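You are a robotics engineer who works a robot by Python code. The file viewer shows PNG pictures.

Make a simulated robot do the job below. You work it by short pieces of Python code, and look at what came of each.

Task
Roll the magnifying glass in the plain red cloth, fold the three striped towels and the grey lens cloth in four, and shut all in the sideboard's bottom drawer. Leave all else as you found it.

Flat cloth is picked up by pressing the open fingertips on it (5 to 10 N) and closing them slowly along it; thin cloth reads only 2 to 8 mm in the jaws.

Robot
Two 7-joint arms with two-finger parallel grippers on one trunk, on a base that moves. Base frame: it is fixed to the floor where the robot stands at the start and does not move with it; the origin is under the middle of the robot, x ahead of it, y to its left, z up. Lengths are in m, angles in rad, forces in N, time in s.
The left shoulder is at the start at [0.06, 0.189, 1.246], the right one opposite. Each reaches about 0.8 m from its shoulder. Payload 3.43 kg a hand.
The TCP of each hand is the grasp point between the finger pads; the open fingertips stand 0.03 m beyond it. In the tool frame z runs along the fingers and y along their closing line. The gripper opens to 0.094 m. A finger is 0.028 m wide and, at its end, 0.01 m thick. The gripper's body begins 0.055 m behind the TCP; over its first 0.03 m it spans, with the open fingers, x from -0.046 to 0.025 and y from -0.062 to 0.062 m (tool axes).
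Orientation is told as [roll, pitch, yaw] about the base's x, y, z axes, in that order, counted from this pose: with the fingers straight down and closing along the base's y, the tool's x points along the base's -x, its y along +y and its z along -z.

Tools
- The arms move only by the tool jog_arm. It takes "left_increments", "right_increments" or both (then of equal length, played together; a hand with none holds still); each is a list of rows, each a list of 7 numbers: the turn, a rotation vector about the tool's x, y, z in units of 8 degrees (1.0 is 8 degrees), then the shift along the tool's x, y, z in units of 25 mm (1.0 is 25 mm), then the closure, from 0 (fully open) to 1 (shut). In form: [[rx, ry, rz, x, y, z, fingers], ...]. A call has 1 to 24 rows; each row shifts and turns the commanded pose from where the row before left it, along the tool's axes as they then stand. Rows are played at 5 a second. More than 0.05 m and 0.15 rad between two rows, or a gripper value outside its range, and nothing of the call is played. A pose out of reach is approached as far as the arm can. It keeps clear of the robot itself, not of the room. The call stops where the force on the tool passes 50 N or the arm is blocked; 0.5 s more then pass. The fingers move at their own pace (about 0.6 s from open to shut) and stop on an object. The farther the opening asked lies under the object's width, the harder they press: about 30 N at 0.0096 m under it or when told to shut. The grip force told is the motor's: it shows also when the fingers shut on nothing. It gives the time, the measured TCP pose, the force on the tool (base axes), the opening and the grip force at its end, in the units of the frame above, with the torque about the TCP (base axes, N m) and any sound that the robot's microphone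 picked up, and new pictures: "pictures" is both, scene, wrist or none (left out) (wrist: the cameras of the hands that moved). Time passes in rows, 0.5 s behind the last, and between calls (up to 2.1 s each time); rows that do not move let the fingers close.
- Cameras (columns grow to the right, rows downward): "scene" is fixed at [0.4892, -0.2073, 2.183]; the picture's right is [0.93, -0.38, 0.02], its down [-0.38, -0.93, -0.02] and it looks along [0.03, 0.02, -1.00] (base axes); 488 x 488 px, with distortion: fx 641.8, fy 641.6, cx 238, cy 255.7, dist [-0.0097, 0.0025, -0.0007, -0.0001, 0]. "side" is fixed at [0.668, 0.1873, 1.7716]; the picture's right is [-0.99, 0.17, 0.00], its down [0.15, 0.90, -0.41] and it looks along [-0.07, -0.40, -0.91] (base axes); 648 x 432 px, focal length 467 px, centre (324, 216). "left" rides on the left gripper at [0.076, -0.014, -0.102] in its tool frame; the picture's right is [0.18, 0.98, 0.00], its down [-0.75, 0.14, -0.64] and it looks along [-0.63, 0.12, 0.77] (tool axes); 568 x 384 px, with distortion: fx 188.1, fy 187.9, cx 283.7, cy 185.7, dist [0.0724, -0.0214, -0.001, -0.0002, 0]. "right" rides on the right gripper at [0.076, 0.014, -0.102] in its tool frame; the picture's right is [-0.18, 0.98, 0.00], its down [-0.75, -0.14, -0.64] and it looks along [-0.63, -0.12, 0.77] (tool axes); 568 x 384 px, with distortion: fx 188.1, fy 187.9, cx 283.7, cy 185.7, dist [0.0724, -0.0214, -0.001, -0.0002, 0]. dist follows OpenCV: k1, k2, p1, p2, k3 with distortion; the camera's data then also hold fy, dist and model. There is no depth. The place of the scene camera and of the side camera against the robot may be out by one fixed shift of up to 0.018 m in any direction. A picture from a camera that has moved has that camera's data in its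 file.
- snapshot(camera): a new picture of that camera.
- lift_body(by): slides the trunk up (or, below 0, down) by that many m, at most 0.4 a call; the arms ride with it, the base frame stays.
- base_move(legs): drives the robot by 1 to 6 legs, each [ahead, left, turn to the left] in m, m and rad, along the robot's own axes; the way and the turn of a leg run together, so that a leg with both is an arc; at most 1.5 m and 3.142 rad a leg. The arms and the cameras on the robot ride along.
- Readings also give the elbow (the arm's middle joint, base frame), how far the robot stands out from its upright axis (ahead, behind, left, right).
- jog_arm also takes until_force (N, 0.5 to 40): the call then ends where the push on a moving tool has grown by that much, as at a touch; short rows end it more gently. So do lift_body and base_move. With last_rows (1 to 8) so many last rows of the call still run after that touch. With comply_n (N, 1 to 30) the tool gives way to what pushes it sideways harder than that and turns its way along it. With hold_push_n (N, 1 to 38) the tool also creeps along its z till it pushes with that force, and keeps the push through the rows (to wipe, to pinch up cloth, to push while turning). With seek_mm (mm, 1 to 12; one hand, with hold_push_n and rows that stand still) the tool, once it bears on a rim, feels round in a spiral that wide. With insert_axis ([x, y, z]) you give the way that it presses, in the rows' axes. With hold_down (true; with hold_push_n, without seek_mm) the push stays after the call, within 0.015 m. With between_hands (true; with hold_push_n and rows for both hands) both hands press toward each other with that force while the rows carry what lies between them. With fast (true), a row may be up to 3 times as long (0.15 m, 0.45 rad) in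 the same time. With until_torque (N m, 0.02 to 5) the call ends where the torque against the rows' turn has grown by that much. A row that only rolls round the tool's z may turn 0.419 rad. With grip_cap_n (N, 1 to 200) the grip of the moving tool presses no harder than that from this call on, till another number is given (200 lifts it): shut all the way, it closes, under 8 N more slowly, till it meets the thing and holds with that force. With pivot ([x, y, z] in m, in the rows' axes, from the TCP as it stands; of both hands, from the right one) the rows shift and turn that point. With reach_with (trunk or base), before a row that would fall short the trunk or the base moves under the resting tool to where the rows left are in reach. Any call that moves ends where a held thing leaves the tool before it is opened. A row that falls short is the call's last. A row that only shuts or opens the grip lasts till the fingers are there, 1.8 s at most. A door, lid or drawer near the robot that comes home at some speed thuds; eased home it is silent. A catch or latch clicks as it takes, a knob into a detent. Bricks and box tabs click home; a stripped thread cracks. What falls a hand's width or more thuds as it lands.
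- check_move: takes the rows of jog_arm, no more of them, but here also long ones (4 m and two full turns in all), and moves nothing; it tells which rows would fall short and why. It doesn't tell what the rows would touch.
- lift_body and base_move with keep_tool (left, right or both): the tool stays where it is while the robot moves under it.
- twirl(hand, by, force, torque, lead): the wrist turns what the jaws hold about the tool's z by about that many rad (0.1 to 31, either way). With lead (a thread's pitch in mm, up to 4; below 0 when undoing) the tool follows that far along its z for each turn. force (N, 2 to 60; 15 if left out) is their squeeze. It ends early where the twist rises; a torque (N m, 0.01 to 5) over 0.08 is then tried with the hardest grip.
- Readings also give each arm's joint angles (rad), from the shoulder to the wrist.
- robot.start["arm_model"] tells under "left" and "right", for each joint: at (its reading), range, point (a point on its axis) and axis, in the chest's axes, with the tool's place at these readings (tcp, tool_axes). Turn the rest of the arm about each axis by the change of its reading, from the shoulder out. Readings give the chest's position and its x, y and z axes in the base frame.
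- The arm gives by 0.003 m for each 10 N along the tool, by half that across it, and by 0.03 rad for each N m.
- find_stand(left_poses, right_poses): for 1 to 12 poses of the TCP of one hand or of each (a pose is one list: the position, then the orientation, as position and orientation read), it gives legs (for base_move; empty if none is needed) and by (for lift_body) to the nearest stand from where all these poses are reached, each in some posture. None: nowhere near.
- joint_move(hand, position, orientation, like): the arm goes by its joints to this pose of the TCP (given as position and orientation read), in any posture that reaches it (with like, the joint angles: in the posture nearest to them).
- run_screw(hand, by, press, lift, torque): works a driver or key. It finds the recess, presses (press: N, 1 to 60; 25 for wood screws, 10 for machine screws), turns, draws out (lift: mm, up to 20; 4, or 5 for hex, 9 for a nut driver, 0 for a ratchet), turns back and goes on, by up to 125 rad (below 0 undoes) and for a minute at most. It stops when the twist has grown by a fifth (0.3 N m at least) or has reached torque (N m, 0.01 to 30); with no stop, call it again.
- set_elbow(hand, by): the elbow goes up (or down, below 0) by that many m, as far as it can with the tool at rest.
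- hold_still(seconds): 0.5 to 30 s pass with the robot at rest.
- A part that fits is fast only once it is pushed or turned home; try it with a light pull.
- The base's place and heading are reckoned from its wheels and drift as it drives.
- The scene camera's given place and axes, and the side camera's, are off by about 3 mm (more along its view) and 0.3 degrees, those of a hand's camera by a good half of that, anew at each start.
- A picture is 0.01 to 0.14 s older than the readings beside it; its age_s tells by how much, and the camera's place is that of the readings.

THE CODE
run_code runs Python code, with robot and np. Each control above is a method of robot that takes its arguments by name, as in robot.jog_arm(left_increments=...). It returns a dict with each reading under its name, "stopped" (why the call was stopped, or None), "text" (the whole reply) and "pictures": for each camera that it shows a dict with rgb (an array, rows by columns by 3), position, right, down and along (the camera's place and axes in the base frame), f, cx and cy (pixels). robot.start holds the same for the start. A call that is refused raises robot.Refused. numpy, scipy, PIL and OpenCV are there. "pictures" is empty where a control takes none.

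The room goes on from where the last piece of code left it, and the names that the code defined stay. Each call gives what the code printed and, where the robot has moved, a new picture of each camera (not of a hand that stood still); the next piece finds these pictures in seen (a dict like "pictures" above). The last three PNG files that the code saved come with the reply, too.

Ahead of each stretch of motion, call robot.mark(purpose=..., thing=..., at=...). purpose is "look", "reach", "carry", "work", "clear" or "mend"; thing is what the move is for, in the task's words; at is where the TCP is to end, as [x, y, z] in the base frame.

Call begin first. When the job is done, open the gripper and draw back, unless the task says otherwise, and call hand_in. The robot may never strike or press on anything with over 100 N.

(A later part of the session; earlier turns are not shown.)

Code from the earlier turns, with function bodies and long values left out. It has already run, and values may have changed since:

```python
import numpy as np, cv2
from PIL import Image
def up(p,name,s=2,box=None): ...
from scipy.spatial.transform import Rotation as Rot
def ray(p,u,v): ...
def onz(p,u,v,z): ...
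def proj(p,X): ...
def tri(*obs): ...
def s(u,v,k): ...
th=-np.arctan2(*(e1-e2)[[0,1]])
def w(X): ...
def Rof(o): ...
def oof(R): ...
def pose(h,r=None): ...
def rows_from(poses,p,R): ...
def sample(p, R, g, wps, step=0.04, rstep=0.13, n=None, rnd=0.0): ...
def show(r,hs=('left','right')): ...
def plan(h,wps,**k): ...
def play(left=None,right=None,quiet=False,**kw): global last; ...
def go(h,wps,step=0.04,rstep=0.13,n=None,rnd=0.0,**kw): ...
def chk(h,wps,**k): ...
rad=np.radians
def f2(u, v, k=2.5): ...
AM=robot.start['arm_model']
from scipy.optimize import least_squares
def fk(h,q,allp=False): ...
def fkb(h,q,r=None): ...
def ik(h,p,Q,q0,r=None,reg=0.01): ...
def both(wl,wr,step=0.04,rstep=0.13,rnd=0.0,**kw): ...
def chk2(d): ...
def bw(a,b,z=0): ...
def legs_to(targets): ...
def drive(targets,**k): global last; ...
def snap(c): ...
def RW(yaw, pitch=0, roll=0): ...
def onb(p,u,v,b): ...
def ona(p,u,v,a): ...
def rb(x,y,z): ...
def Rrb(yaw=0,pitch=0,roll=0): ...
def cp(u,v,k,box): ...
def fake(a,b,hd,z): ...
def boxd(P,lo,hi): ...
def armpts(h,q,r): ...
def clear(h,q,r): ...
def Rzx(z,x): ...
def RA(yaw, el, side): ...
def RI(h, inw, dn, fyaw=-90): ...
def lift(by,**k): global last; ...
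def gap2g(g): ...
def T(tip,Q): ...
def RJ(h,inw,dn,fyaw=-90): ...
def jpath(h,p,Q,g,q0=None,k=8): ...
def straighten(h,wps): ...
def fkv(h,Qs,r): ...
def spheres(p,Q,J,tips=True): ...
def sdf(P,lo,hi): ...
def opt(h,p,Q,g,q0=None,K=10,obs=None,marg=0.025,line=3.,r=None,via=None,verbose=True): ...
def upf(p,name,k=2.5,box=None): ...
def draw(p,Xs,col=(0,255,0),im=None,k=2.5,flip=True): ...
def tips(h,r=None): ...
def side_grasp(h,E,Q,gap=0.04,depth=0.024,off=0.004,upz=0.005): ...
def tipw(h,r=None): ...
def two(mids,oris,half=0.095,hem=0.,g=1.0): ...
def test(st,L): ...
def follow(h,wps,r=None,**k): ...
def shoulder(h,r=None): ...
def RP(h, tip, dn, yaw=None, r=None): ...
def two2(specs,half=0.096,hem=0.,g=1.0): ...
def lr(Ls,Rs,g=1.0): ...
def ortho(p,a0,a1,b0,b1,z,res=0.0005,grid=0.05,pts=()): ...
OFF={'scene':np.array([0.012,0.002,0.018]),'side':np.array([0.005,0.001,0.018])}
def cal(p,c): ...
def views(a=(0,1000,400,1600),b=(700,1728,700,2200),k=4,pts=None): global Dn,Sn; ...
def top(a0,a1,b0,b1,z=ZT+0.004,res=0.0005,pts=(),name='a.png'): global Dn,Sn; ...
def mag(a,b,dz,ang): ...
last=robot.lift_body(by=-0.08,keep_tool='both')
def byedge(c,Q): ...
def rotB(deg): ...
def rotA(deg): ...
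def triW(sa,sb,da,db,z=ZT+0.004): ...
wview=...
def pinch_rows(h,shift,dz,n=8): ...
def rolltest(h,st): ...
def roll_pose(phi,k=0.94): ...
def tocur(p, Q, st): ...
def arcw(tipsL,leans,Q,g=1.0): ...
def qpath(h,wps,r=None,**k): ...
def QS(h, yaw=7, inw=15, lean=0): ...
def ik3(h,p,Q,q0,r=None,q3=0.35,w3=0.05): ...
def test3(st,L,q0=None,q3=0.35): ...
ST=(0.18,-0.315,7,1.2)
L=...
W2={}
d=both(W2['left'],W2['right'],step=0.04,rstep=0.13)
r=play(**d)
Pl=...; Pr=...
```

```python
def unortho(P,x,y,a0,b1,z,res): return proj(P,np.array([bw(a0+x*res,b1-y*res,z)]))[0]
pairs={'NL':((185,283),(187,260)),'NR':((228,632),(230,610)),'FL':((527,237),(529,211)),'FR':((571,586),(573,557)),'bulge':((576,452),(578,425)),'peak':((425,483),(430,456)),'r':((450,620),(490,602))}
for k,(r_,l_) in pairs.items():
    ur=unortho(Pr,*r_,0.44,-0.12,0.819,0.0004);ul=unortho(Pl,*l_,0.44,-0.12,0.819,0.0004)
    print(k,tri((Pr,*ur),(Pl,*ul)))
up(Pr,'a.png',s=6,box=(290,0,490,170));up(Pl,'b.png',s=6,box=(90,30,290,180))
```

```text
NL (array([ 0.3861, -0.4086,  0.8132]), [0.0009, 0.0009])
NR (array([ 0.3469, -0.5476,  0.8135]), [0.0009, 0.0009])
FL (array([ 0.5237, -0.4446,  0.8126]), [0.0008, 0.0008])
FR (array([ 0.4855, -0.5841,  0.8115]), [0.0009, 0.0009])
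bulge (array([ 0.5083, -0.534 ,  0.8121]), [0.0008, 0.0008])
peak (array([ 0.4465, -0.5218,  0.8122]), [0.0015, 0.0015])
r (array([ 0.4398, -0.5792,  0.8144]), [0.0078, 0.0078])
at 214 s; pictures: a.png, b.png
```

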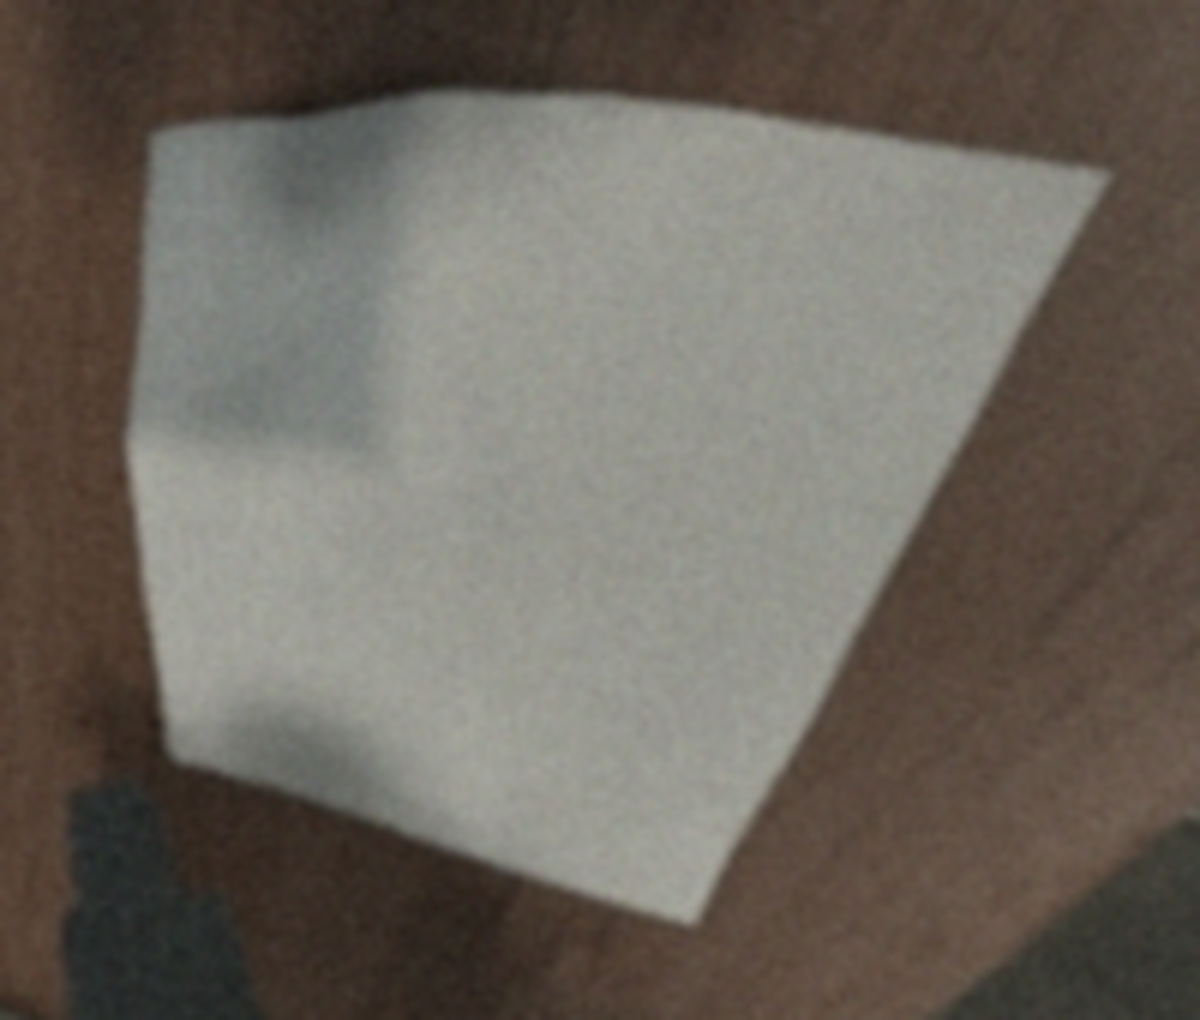

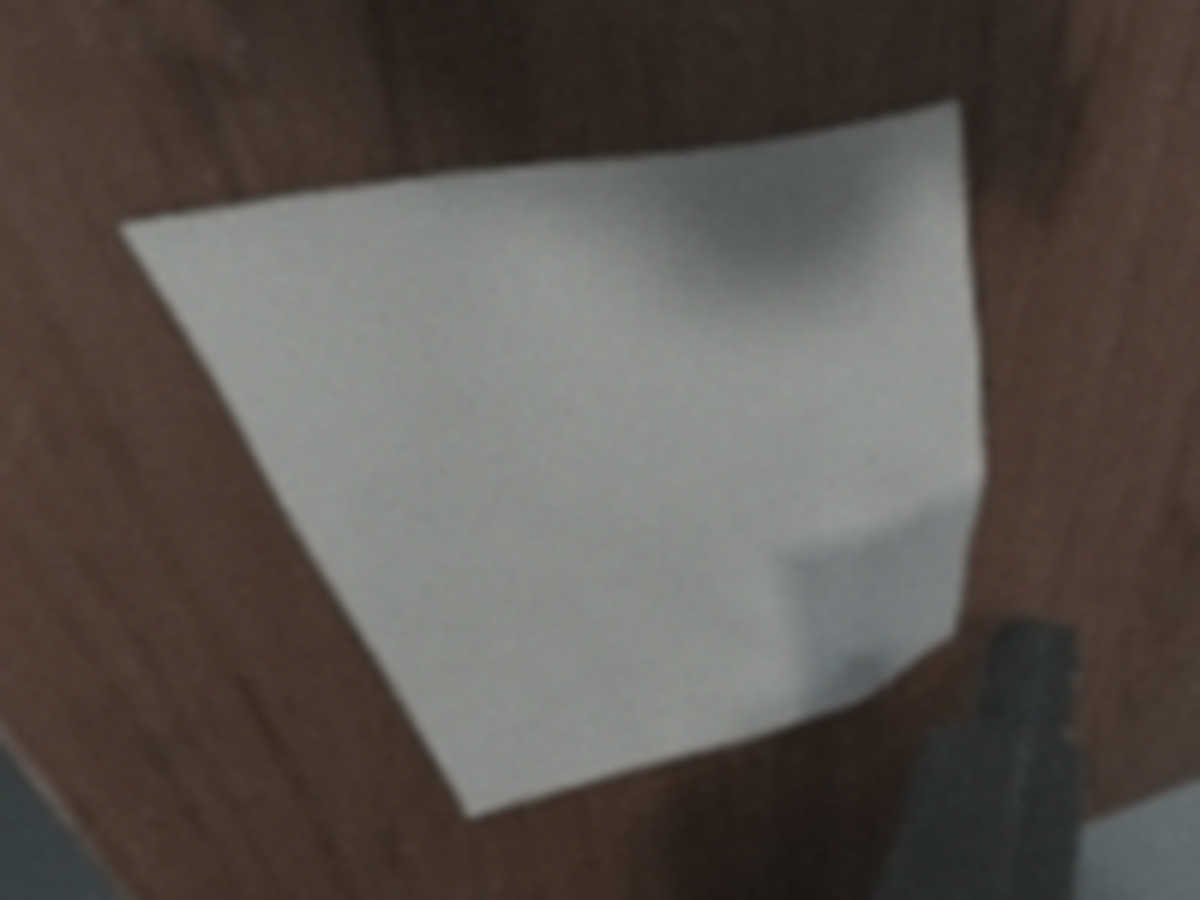

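```python
OFF['scene']=np.array(OFF['scene'])+np.array([-0.004,0.020,0]);OFF['side']=np.array(OFF['side'])+np.array([0.001,0.019,0]);print(OFF)
g=gap2g(0.026)
QLs,QRs=QS('left',9,17),QS('right',5,17)
wl=[(T((0.635,-0.228,0.905),QS('left',9,19,14)),QS('left',9,19,14),g),(T((0.648,-0.2365,0.85),QLs),QLs,g)]
wr=[(T((0.648,-0.328,0.905),QS('right',5,19,14)),QS('right',5,19,14),g),(T((0.661,-0.3225,0.85),QRs),QRs,g)]
d=both(wl,wr,step=0.03,rstep=0.1,rnd=0.01)
if chk2(d):
    r=play(**d,pictures='wrist');print(tipw('left'),tipw('right'),r['left_joint angles'],r['right_joint angles']);wview(r)
    Pr,Pl=r['pictures']['right'],r['pictures']['left']
    Image.fromarray(np.hstack([ortho(Pr,0.48,0.72,-0.40,-0.17,0.817,0.0003,pts=[tipw('right')]),ortho(Pl,0.48,0.72,-0.40,-0.17,0.817,0.0003,pts=[tipw('left')])])).save('a.png')
```

```text
{'scene': array([0.008 , 0.0265, 0.018 ]), 'side': array([0.006 , 0.0245, 0.018 ])}
7 every row is in reach
t 216.4 stopped None base [0.0444, -0.3692, -0.275] chest z 1.1634
  left W [ 0.6461 -0.2268  0.8785] o [ 0.   -0.3  -1.81] F [0.1, 0.4, 0.5] gap 0.0252 gf 0.1
  right W [ 0.6616 -0.3304  0.8786] o [ 0.003 -0.298  1.257] F [0.1, -0.2, -0.1] gap 0.0252 gf 0.1
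[ 0.6475 -0.2355  0.8498] [ 0.6608 -0.3216  0.8499] [-0.213, 1.049, -0.14, 1.847, -2.365, -0.421, 1.103] [-0.154, 1.066, -0.176, 1.866, -2.395, -0.438, 1.068]
at 216 s; pictures: scene, right, left, side, c.png, a.png
```

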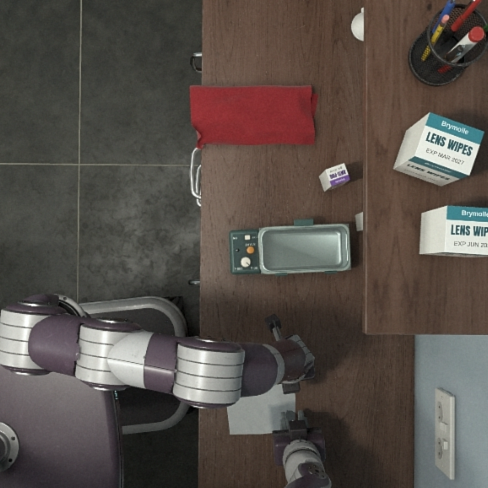

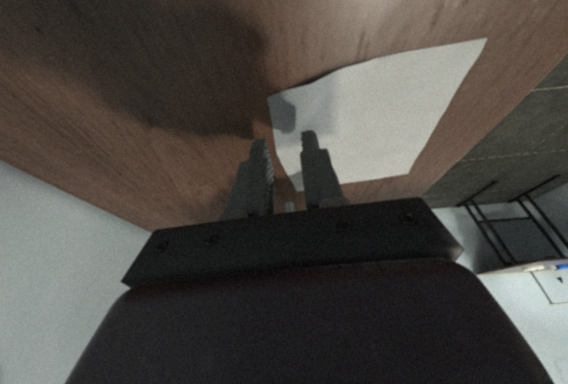

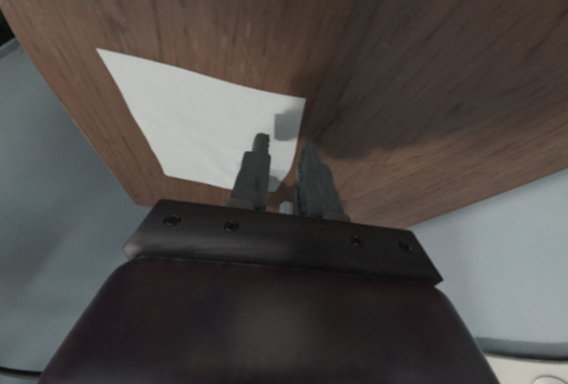

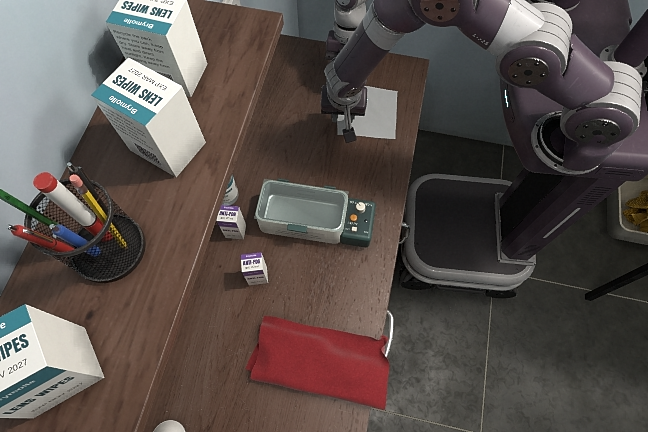

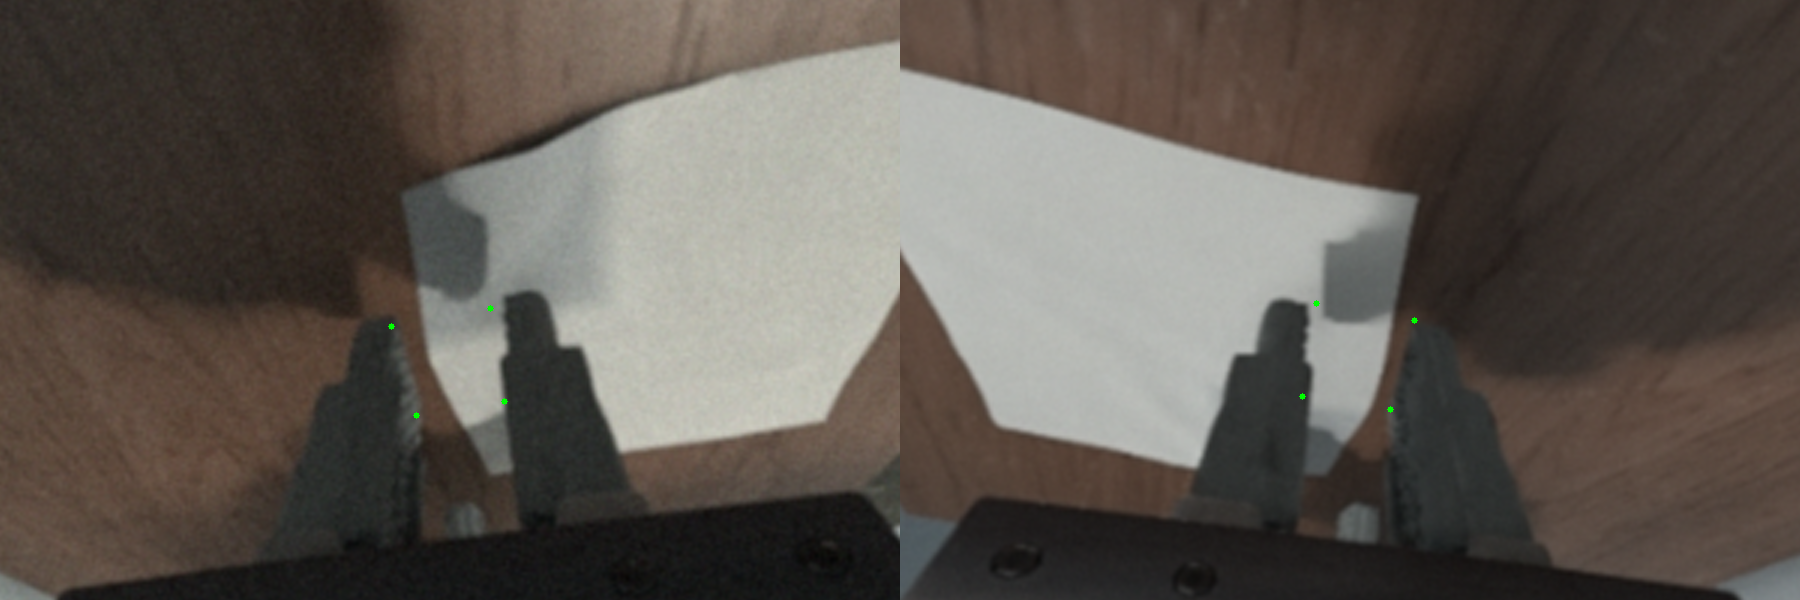

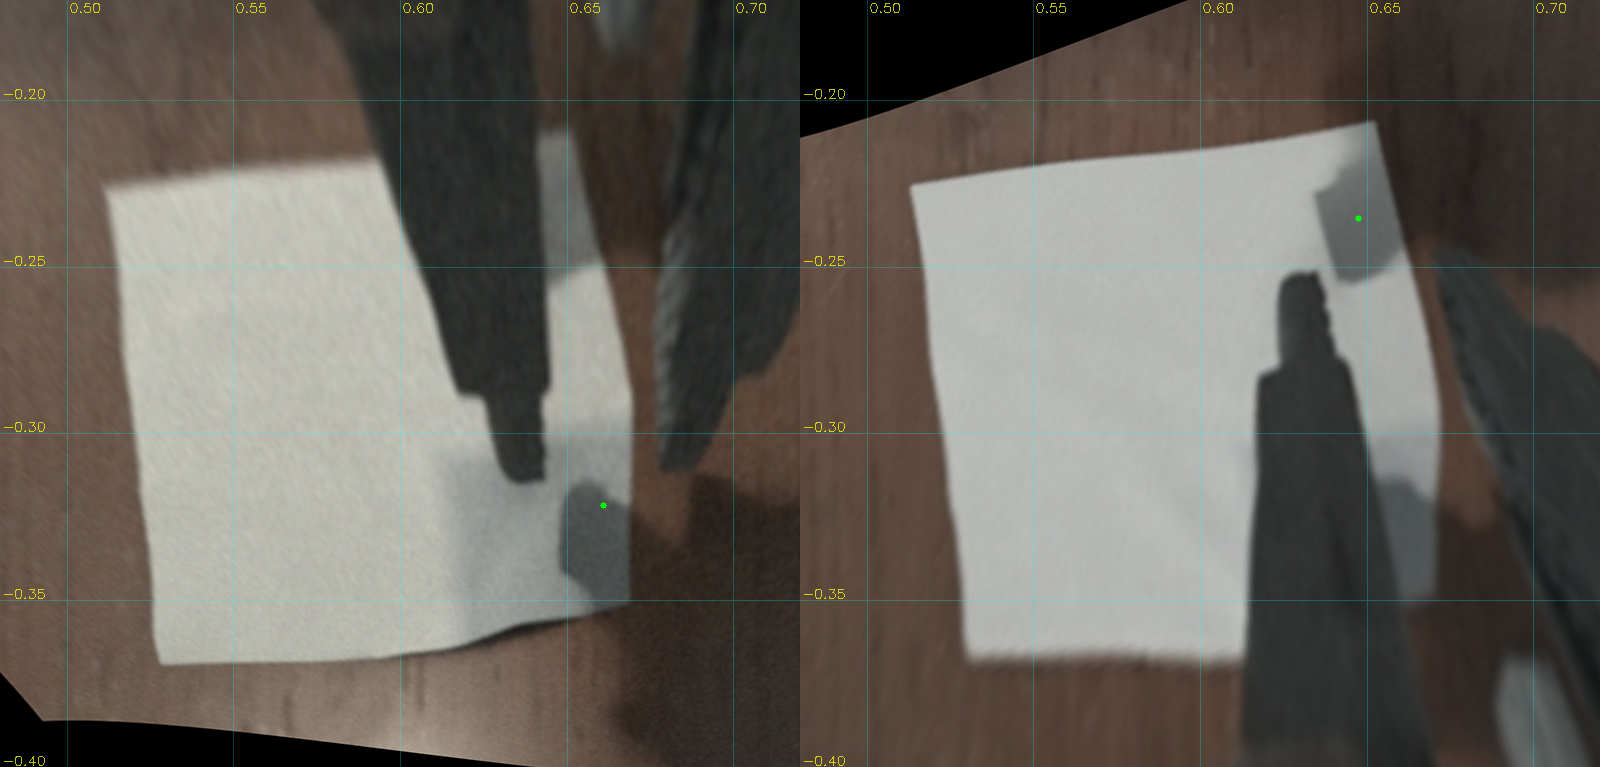

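```python
QLs,QRs=QS('left',11,17),QS('right',3,17)
d=both([(T((0.6495,-0.2355,0.83),QLs),QLs,g),(T((0.6495,-0.2355,0.8215),QLs),QLs,g)],[(T((0.660,-0.3225,0.83),QRs),QRs,g),(T((0.660,-0.3225,0.8215),QRs),QRs,g)],step=0.008)
r=play(**d,pictures='wrist');print(tipw('left'),tipw('right'));wview(r)
```

```text
t 217.7 stopped None base [0.0444, -0.3692, -0.275] chest z 1.1637
  left W [ 0.6483 -0.227   0.8523] o [ 0.005 -0.291 -1.776] F [0.5, 0.6, 5.2] gap 0.025 gf 0.0
  right W [ 0.6612 -0.331   0.8524] o [ 0.    -0.297  1.227] F [-0.5, -0.7, 6.2] gap 0.0252 gf 0.8
[ 0.6501 -0.2354  0.8236] [ 0.6608 -0.3222  0.8237]
at 218 s; pictures: scene, right, left, side, c.png
```

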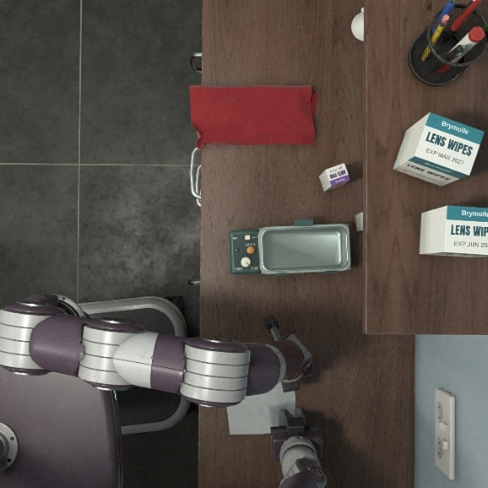

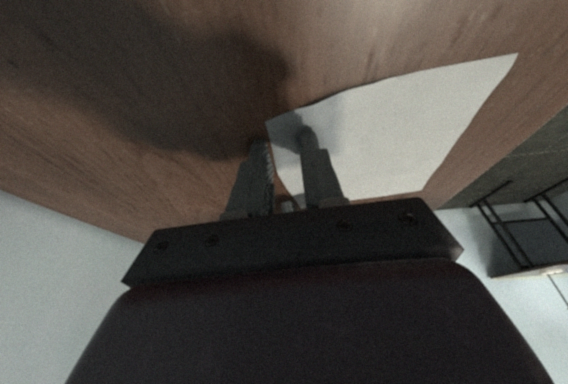

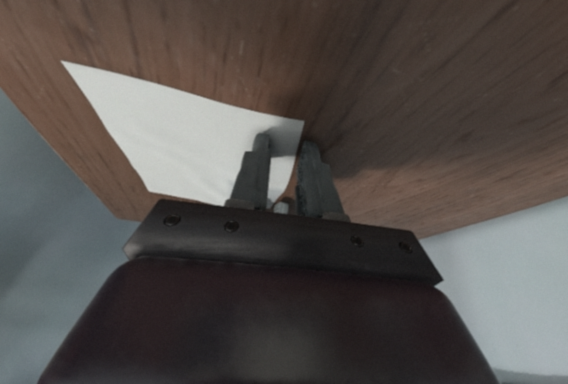

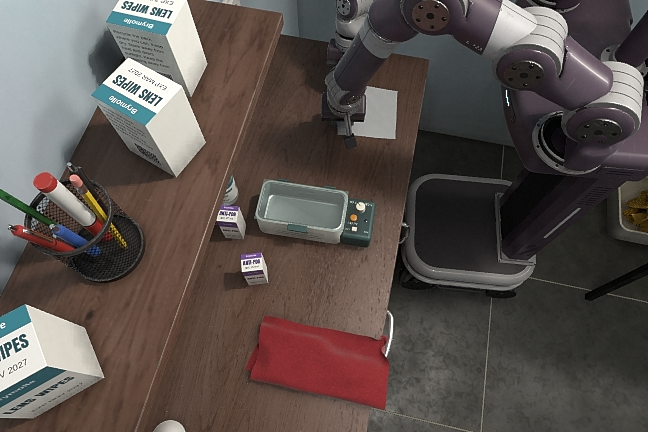

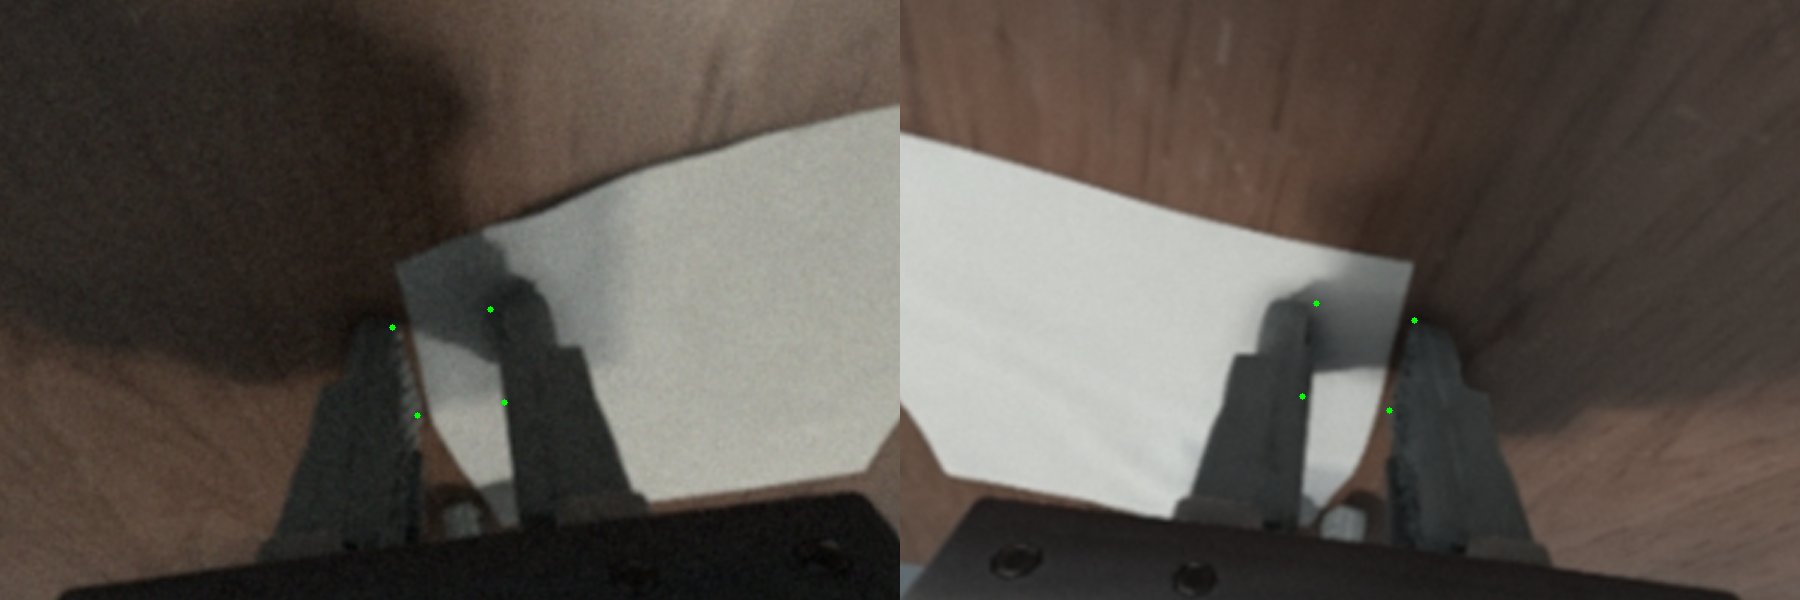

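```python
u7=bw(np.cos(rad(7)),np.sin(rad(7)))
r=play(left=pinch_rows('left',-0.007*u7,0.0005),right=pinch_rows('right',-0.007*u7,0.0005),pictures='wrist');print(tipw('left'),tipw('right'));wview(r)
```

```text
t 221.6 stopped None base [0.0444, -0.3692, -0.275] chest z 1.1635
  left W [ 0.6425 -0.2279  0.8521] o [ 0.005 -0.291 -1.776] F [1.0, 0.0, 7.6] gap 0.0017 gf 30.1
  right W [ 0.6547 -0.3323  0.8525] o [-0.004 -0.298  1.233] F [1.3, -1.0, 7.1] gap 0.0017 gf 30.0
[ 0.6443 -0.2363  0.8234] [ 0.6543 -0.3235  0.8238]
at 222 s; pictures: scene, right, left, side, c.png
```

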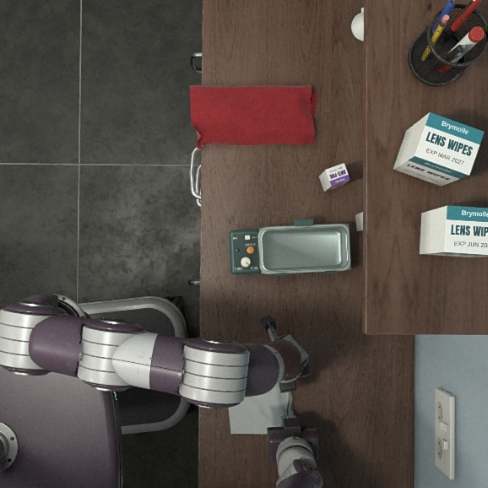

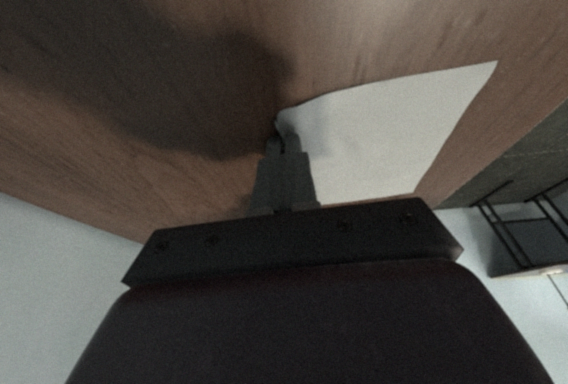

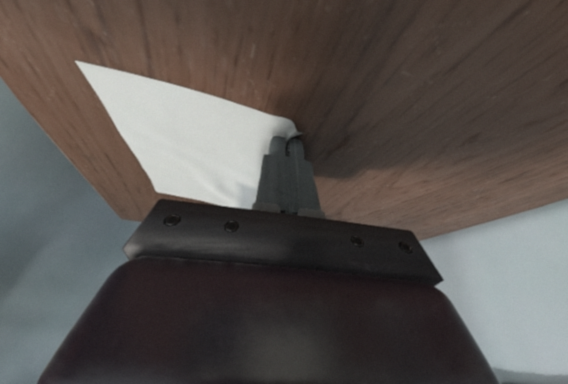

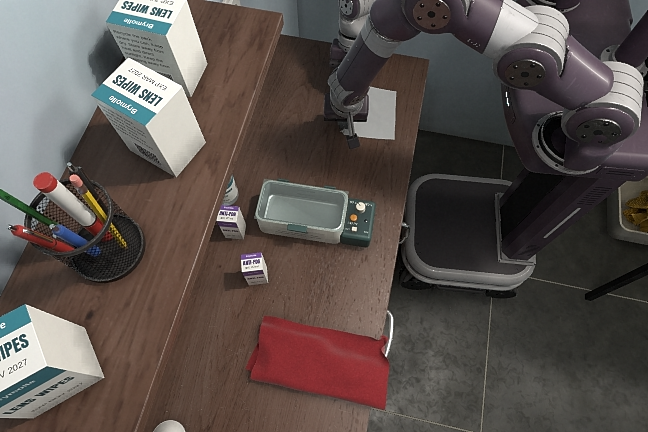

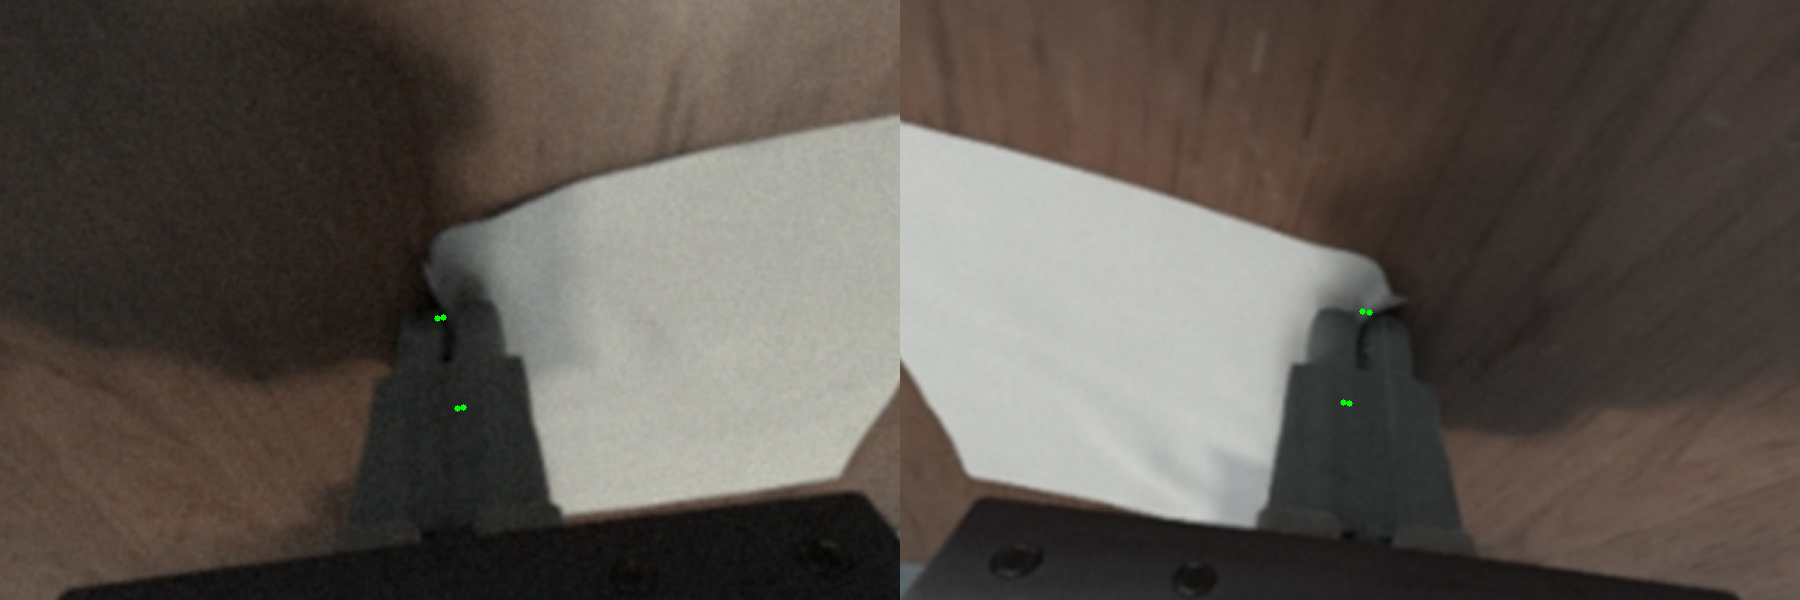

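```python
def QSS(yaw,inw,lean): return QS('left',yaw+4,inw,lean),QS('right',yaw-4,inw,lean)
def pairw(L,half=0.044,g=1.0):
    wl=[];wr=[]
    for (a,b,z,yaw,inw,lean) in L:
        v=np.array([-np.sin(rad(yaw)),np.cos(rad(yaw)),0]);m=np.array([a,b,z]);Ql,Qr=QSS(yaw,inw,lean)
        wl.append((T(m+half*v,Ql),Ql,g));wr.append((T(m-half*v,Qr),Qr,g))
    return wl,wr
wl,wr=pairw([(0.655,-0.279,0.833,6.5,17,2),(0.72,-0.275,0.837,3,17,8),(0.785,-0.274,0.84,1,17,14)])
robot.mark(purpose='work',thing='fold the grey lens cloth',at=[float(x) for x in wr[-1][0]])
d=both(wl,wr,step=0.018,rnd=0.005)
follow('left',wl);follow('right',wr)
if chk2(d):
    r=play(**d,pictures='wrist');print(tipw('left'),tipw('right'),r['left_joint angles'],r['right_joint angles']);wview(r)
    Pr,Pl=r['pictures']['right'],r['pictures']['left']
    Image.fromarray(np.hstack([ortho(Pr,0.60,0.84,-0.40,-0.17,0.817,0.0003,pts=[tipw('right')]),ortho(Pl,0.60,0.84,-0.40,-0.17,0.817,0.0003,pts=[tipw('left')])])).save('a.png')
```

```text
left end [-0.2   1.32 -0.23  1.37 -2.55 -0.46  1.19] max step 0.15 {}
right end [-0.13  1.25 -0.22  1.54 -2.43 -0.33  1.18] max step 0.1 {}
8 every row is in reach
t 224.2 stopped None base [0.0444, -0.3692, -0.275] chest z 1.1632
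  left W [ 0.7754 -0.2233  0.8647] o [ 0.248 -0.295 -1.958] F [-0.1, 0.9, 0.6] gap 0.0017 gf 30.0
  right W [ 0.7775 -0.3274  0.8639] o [-0.255 -0.284  1.19 ] F [-0.2, -0.5, 0.4] gap 0.0017 gf 30.3
[ 0.7829 -0.2317  0.8369] [ 0.7849 -0.3191  0.836 ] [-0.195, 1.302, -0.204, 1.374, -2.524, -0.463, 1.164] [-0.134, 1.232, -0.199, 1.55, -2.41, -0.311, 1.169]
at 224 s; pictures: scene, right, left, side, c.png, a.png
```

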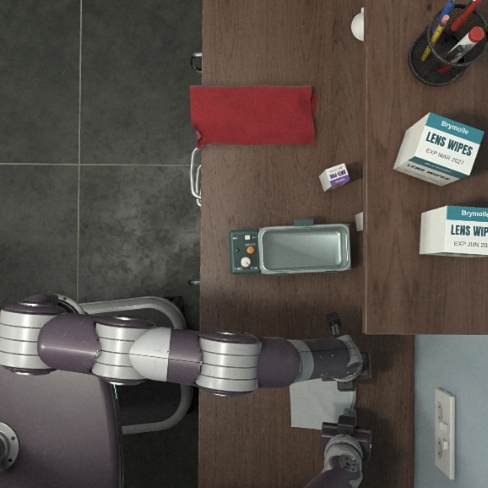

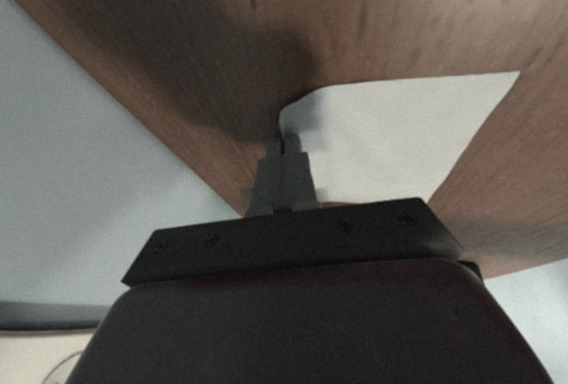

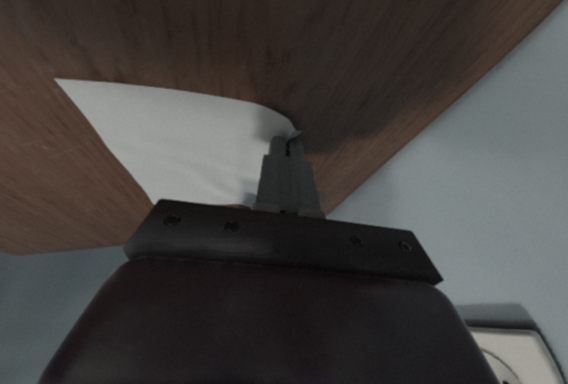

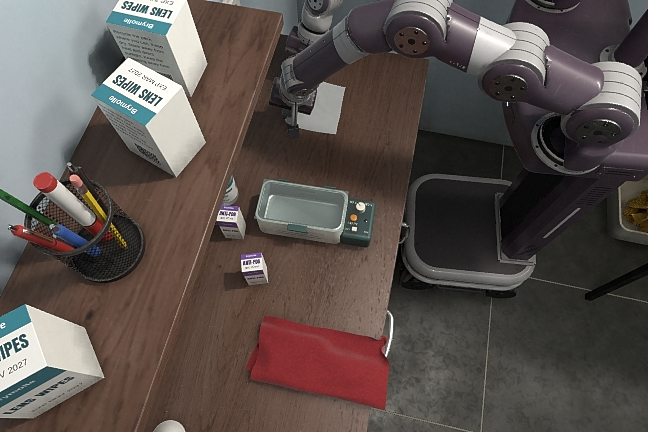

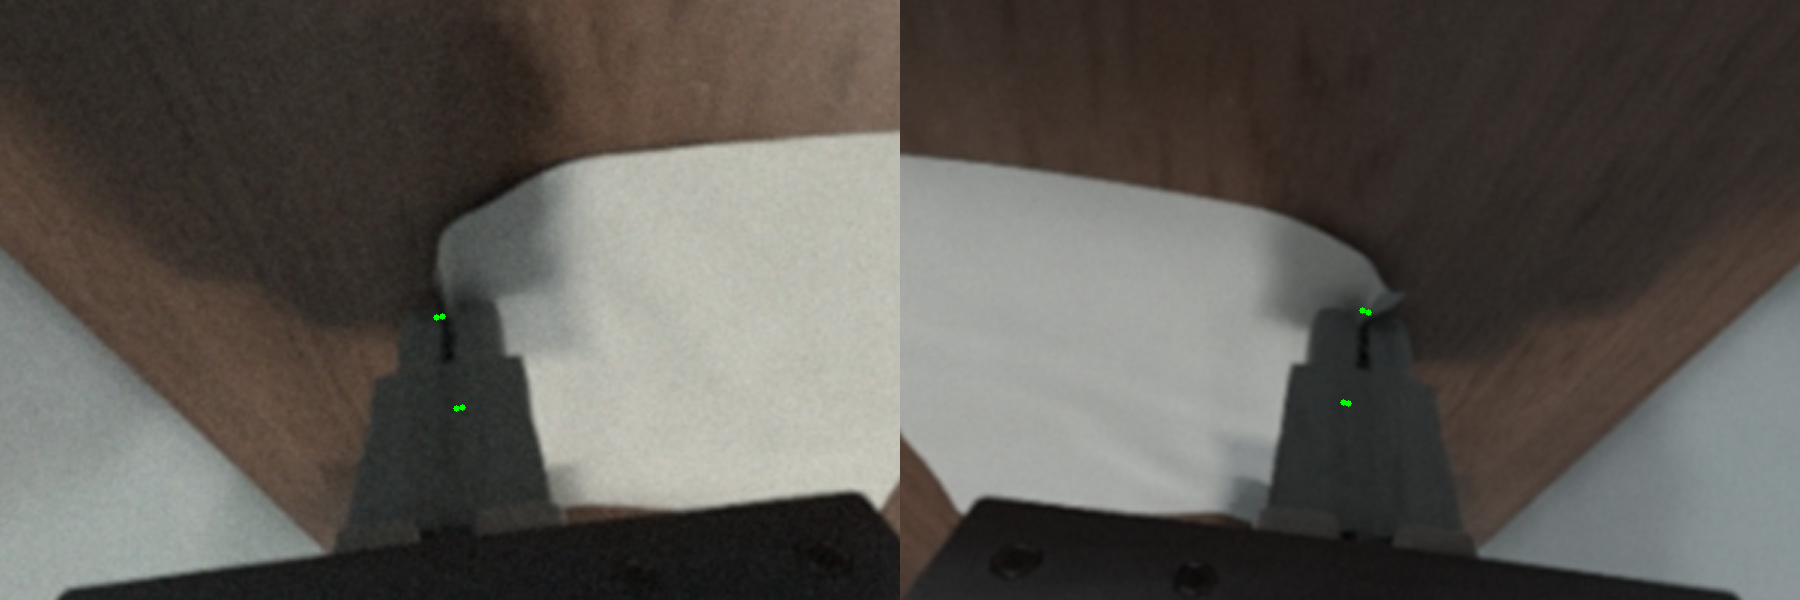

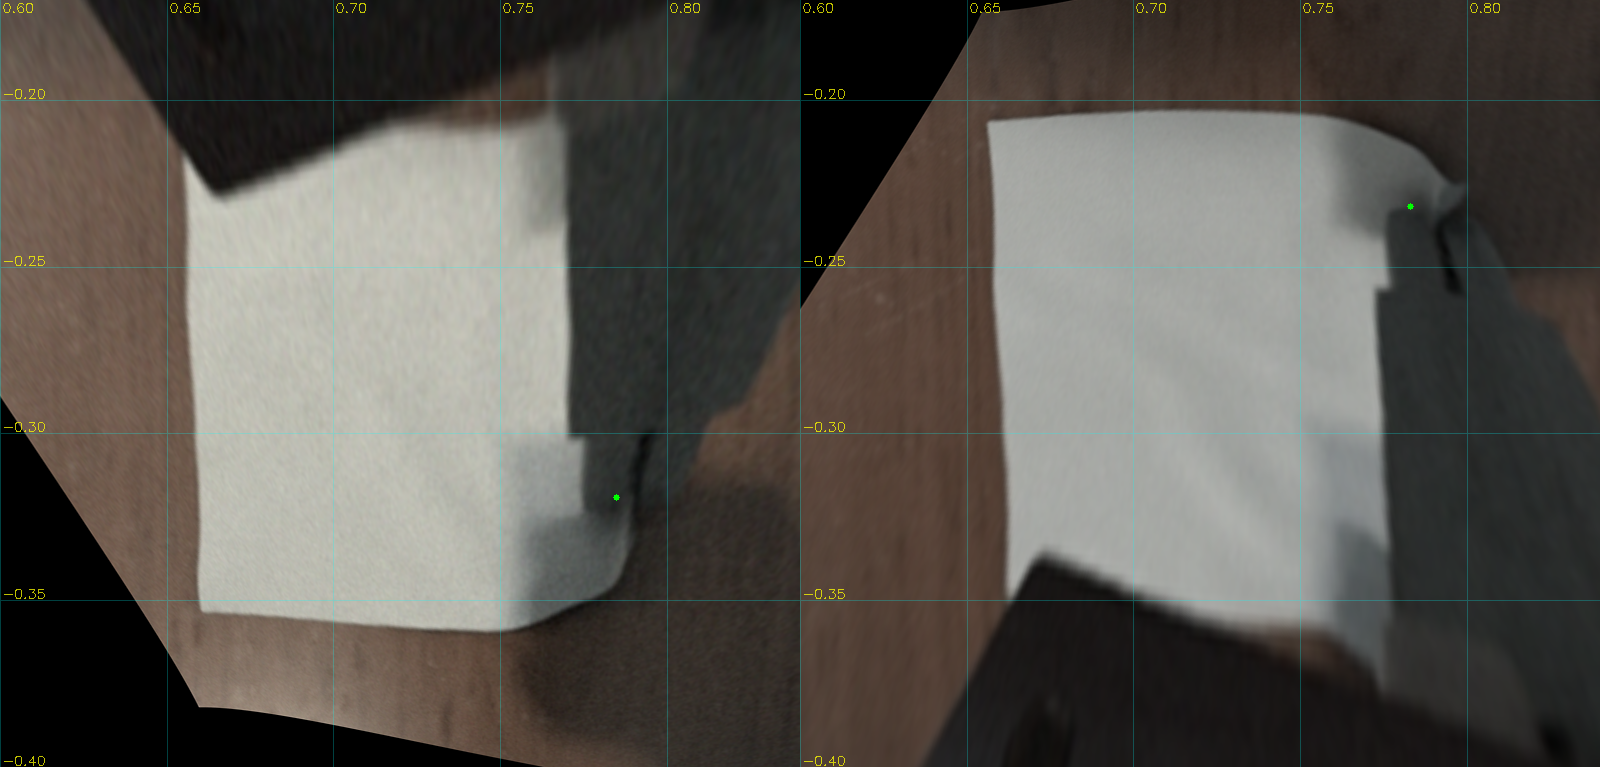

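```python
wl,wr=pairw([(0.772,-0.277,0.853,1,17,17),(0.745,-0.279,0.866,1,17,22),(0.715,-0.280,0.863,1,17,29),(0.693,-0.280,0.848,1,17,35),(0.683,-0.280,0.836,1,17,38)],half=0.046)
d=both(wl,wr,step=0.013,rstep=0.06,rnd=0.008)
print(qpath('left',wl,step=0.02).round(2))
if chk2(d):
    r=play(**d,pictures='wrist');print(tipw('left'),tipw('right'),r['left_joint angles'],r['right_joint angles']);wview(r)
    Pr,Pl=r['pictures']['right'],r['pictures']['left']
    Image.fromarray(np.hstack([ortho(Pr,0.60,0.84,-0.40,-0.17,0.819,0.0003,pts=[tipw('right')]),ortho(Pl,0.60,0.84,-0.40,-0.17,0.819,0.0003,pts=[tipw('left')])])).save('a.png')
```

```text
[[-0.2   1.3  -0.2   1.37 -2.52 -0.46  1.16]
 [-0.2   1.21 -0.18  1.5  -2.38 -0.36  1.01]
 [-0.21  1.1  -0.08  1.61 -2.06 -0.26  0.68]
 [-0.22  0.85  0.32  1.51 -1.65 -0.22  0.26]
 [-0.24  0.56  0.85  1.26 -1.35 -0.2  -0.04]
 [-0.25  0.34  1.26  1.03 -1.15 -0.2  -0.24]
 [-0.26  0.19  1.63  0.79 -0.99 -0.19 -0.4 ]
 [-0.28  0.2   1.64  0.85 -0.5  -0.3  -0.9 ]]
11 every row is in reach
t 226.9 stopped None base [0.0444, -0.3692, -0.275] chest z 1.1636
  left W [ 0.663  -0.2276  0.8575] o [ 0.686 -0.229 -2.07 ] F [-0.8, -1.0, 1.6] gap 0.0017 gf 29.7
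  right W [ 0.6646 -0.3344  0.8586] o [-0.683 -0.235  1.305] F [1.2, 1.2, 0.5] gap 0.0017 gf 29.9
[ 0.6814 -0.2348  0.8349] [ 0.6827 -0.3265  0.836 ] [-0.278, 0.974, 0.192, 1.991, -0.208, -0.733, -1.225] [-0.274, 1.004, 0.117, 2.121, -0.016, -0.817, -1.211]
at 227 s; pictures: scene, right, left, side, c.png, a.png
```

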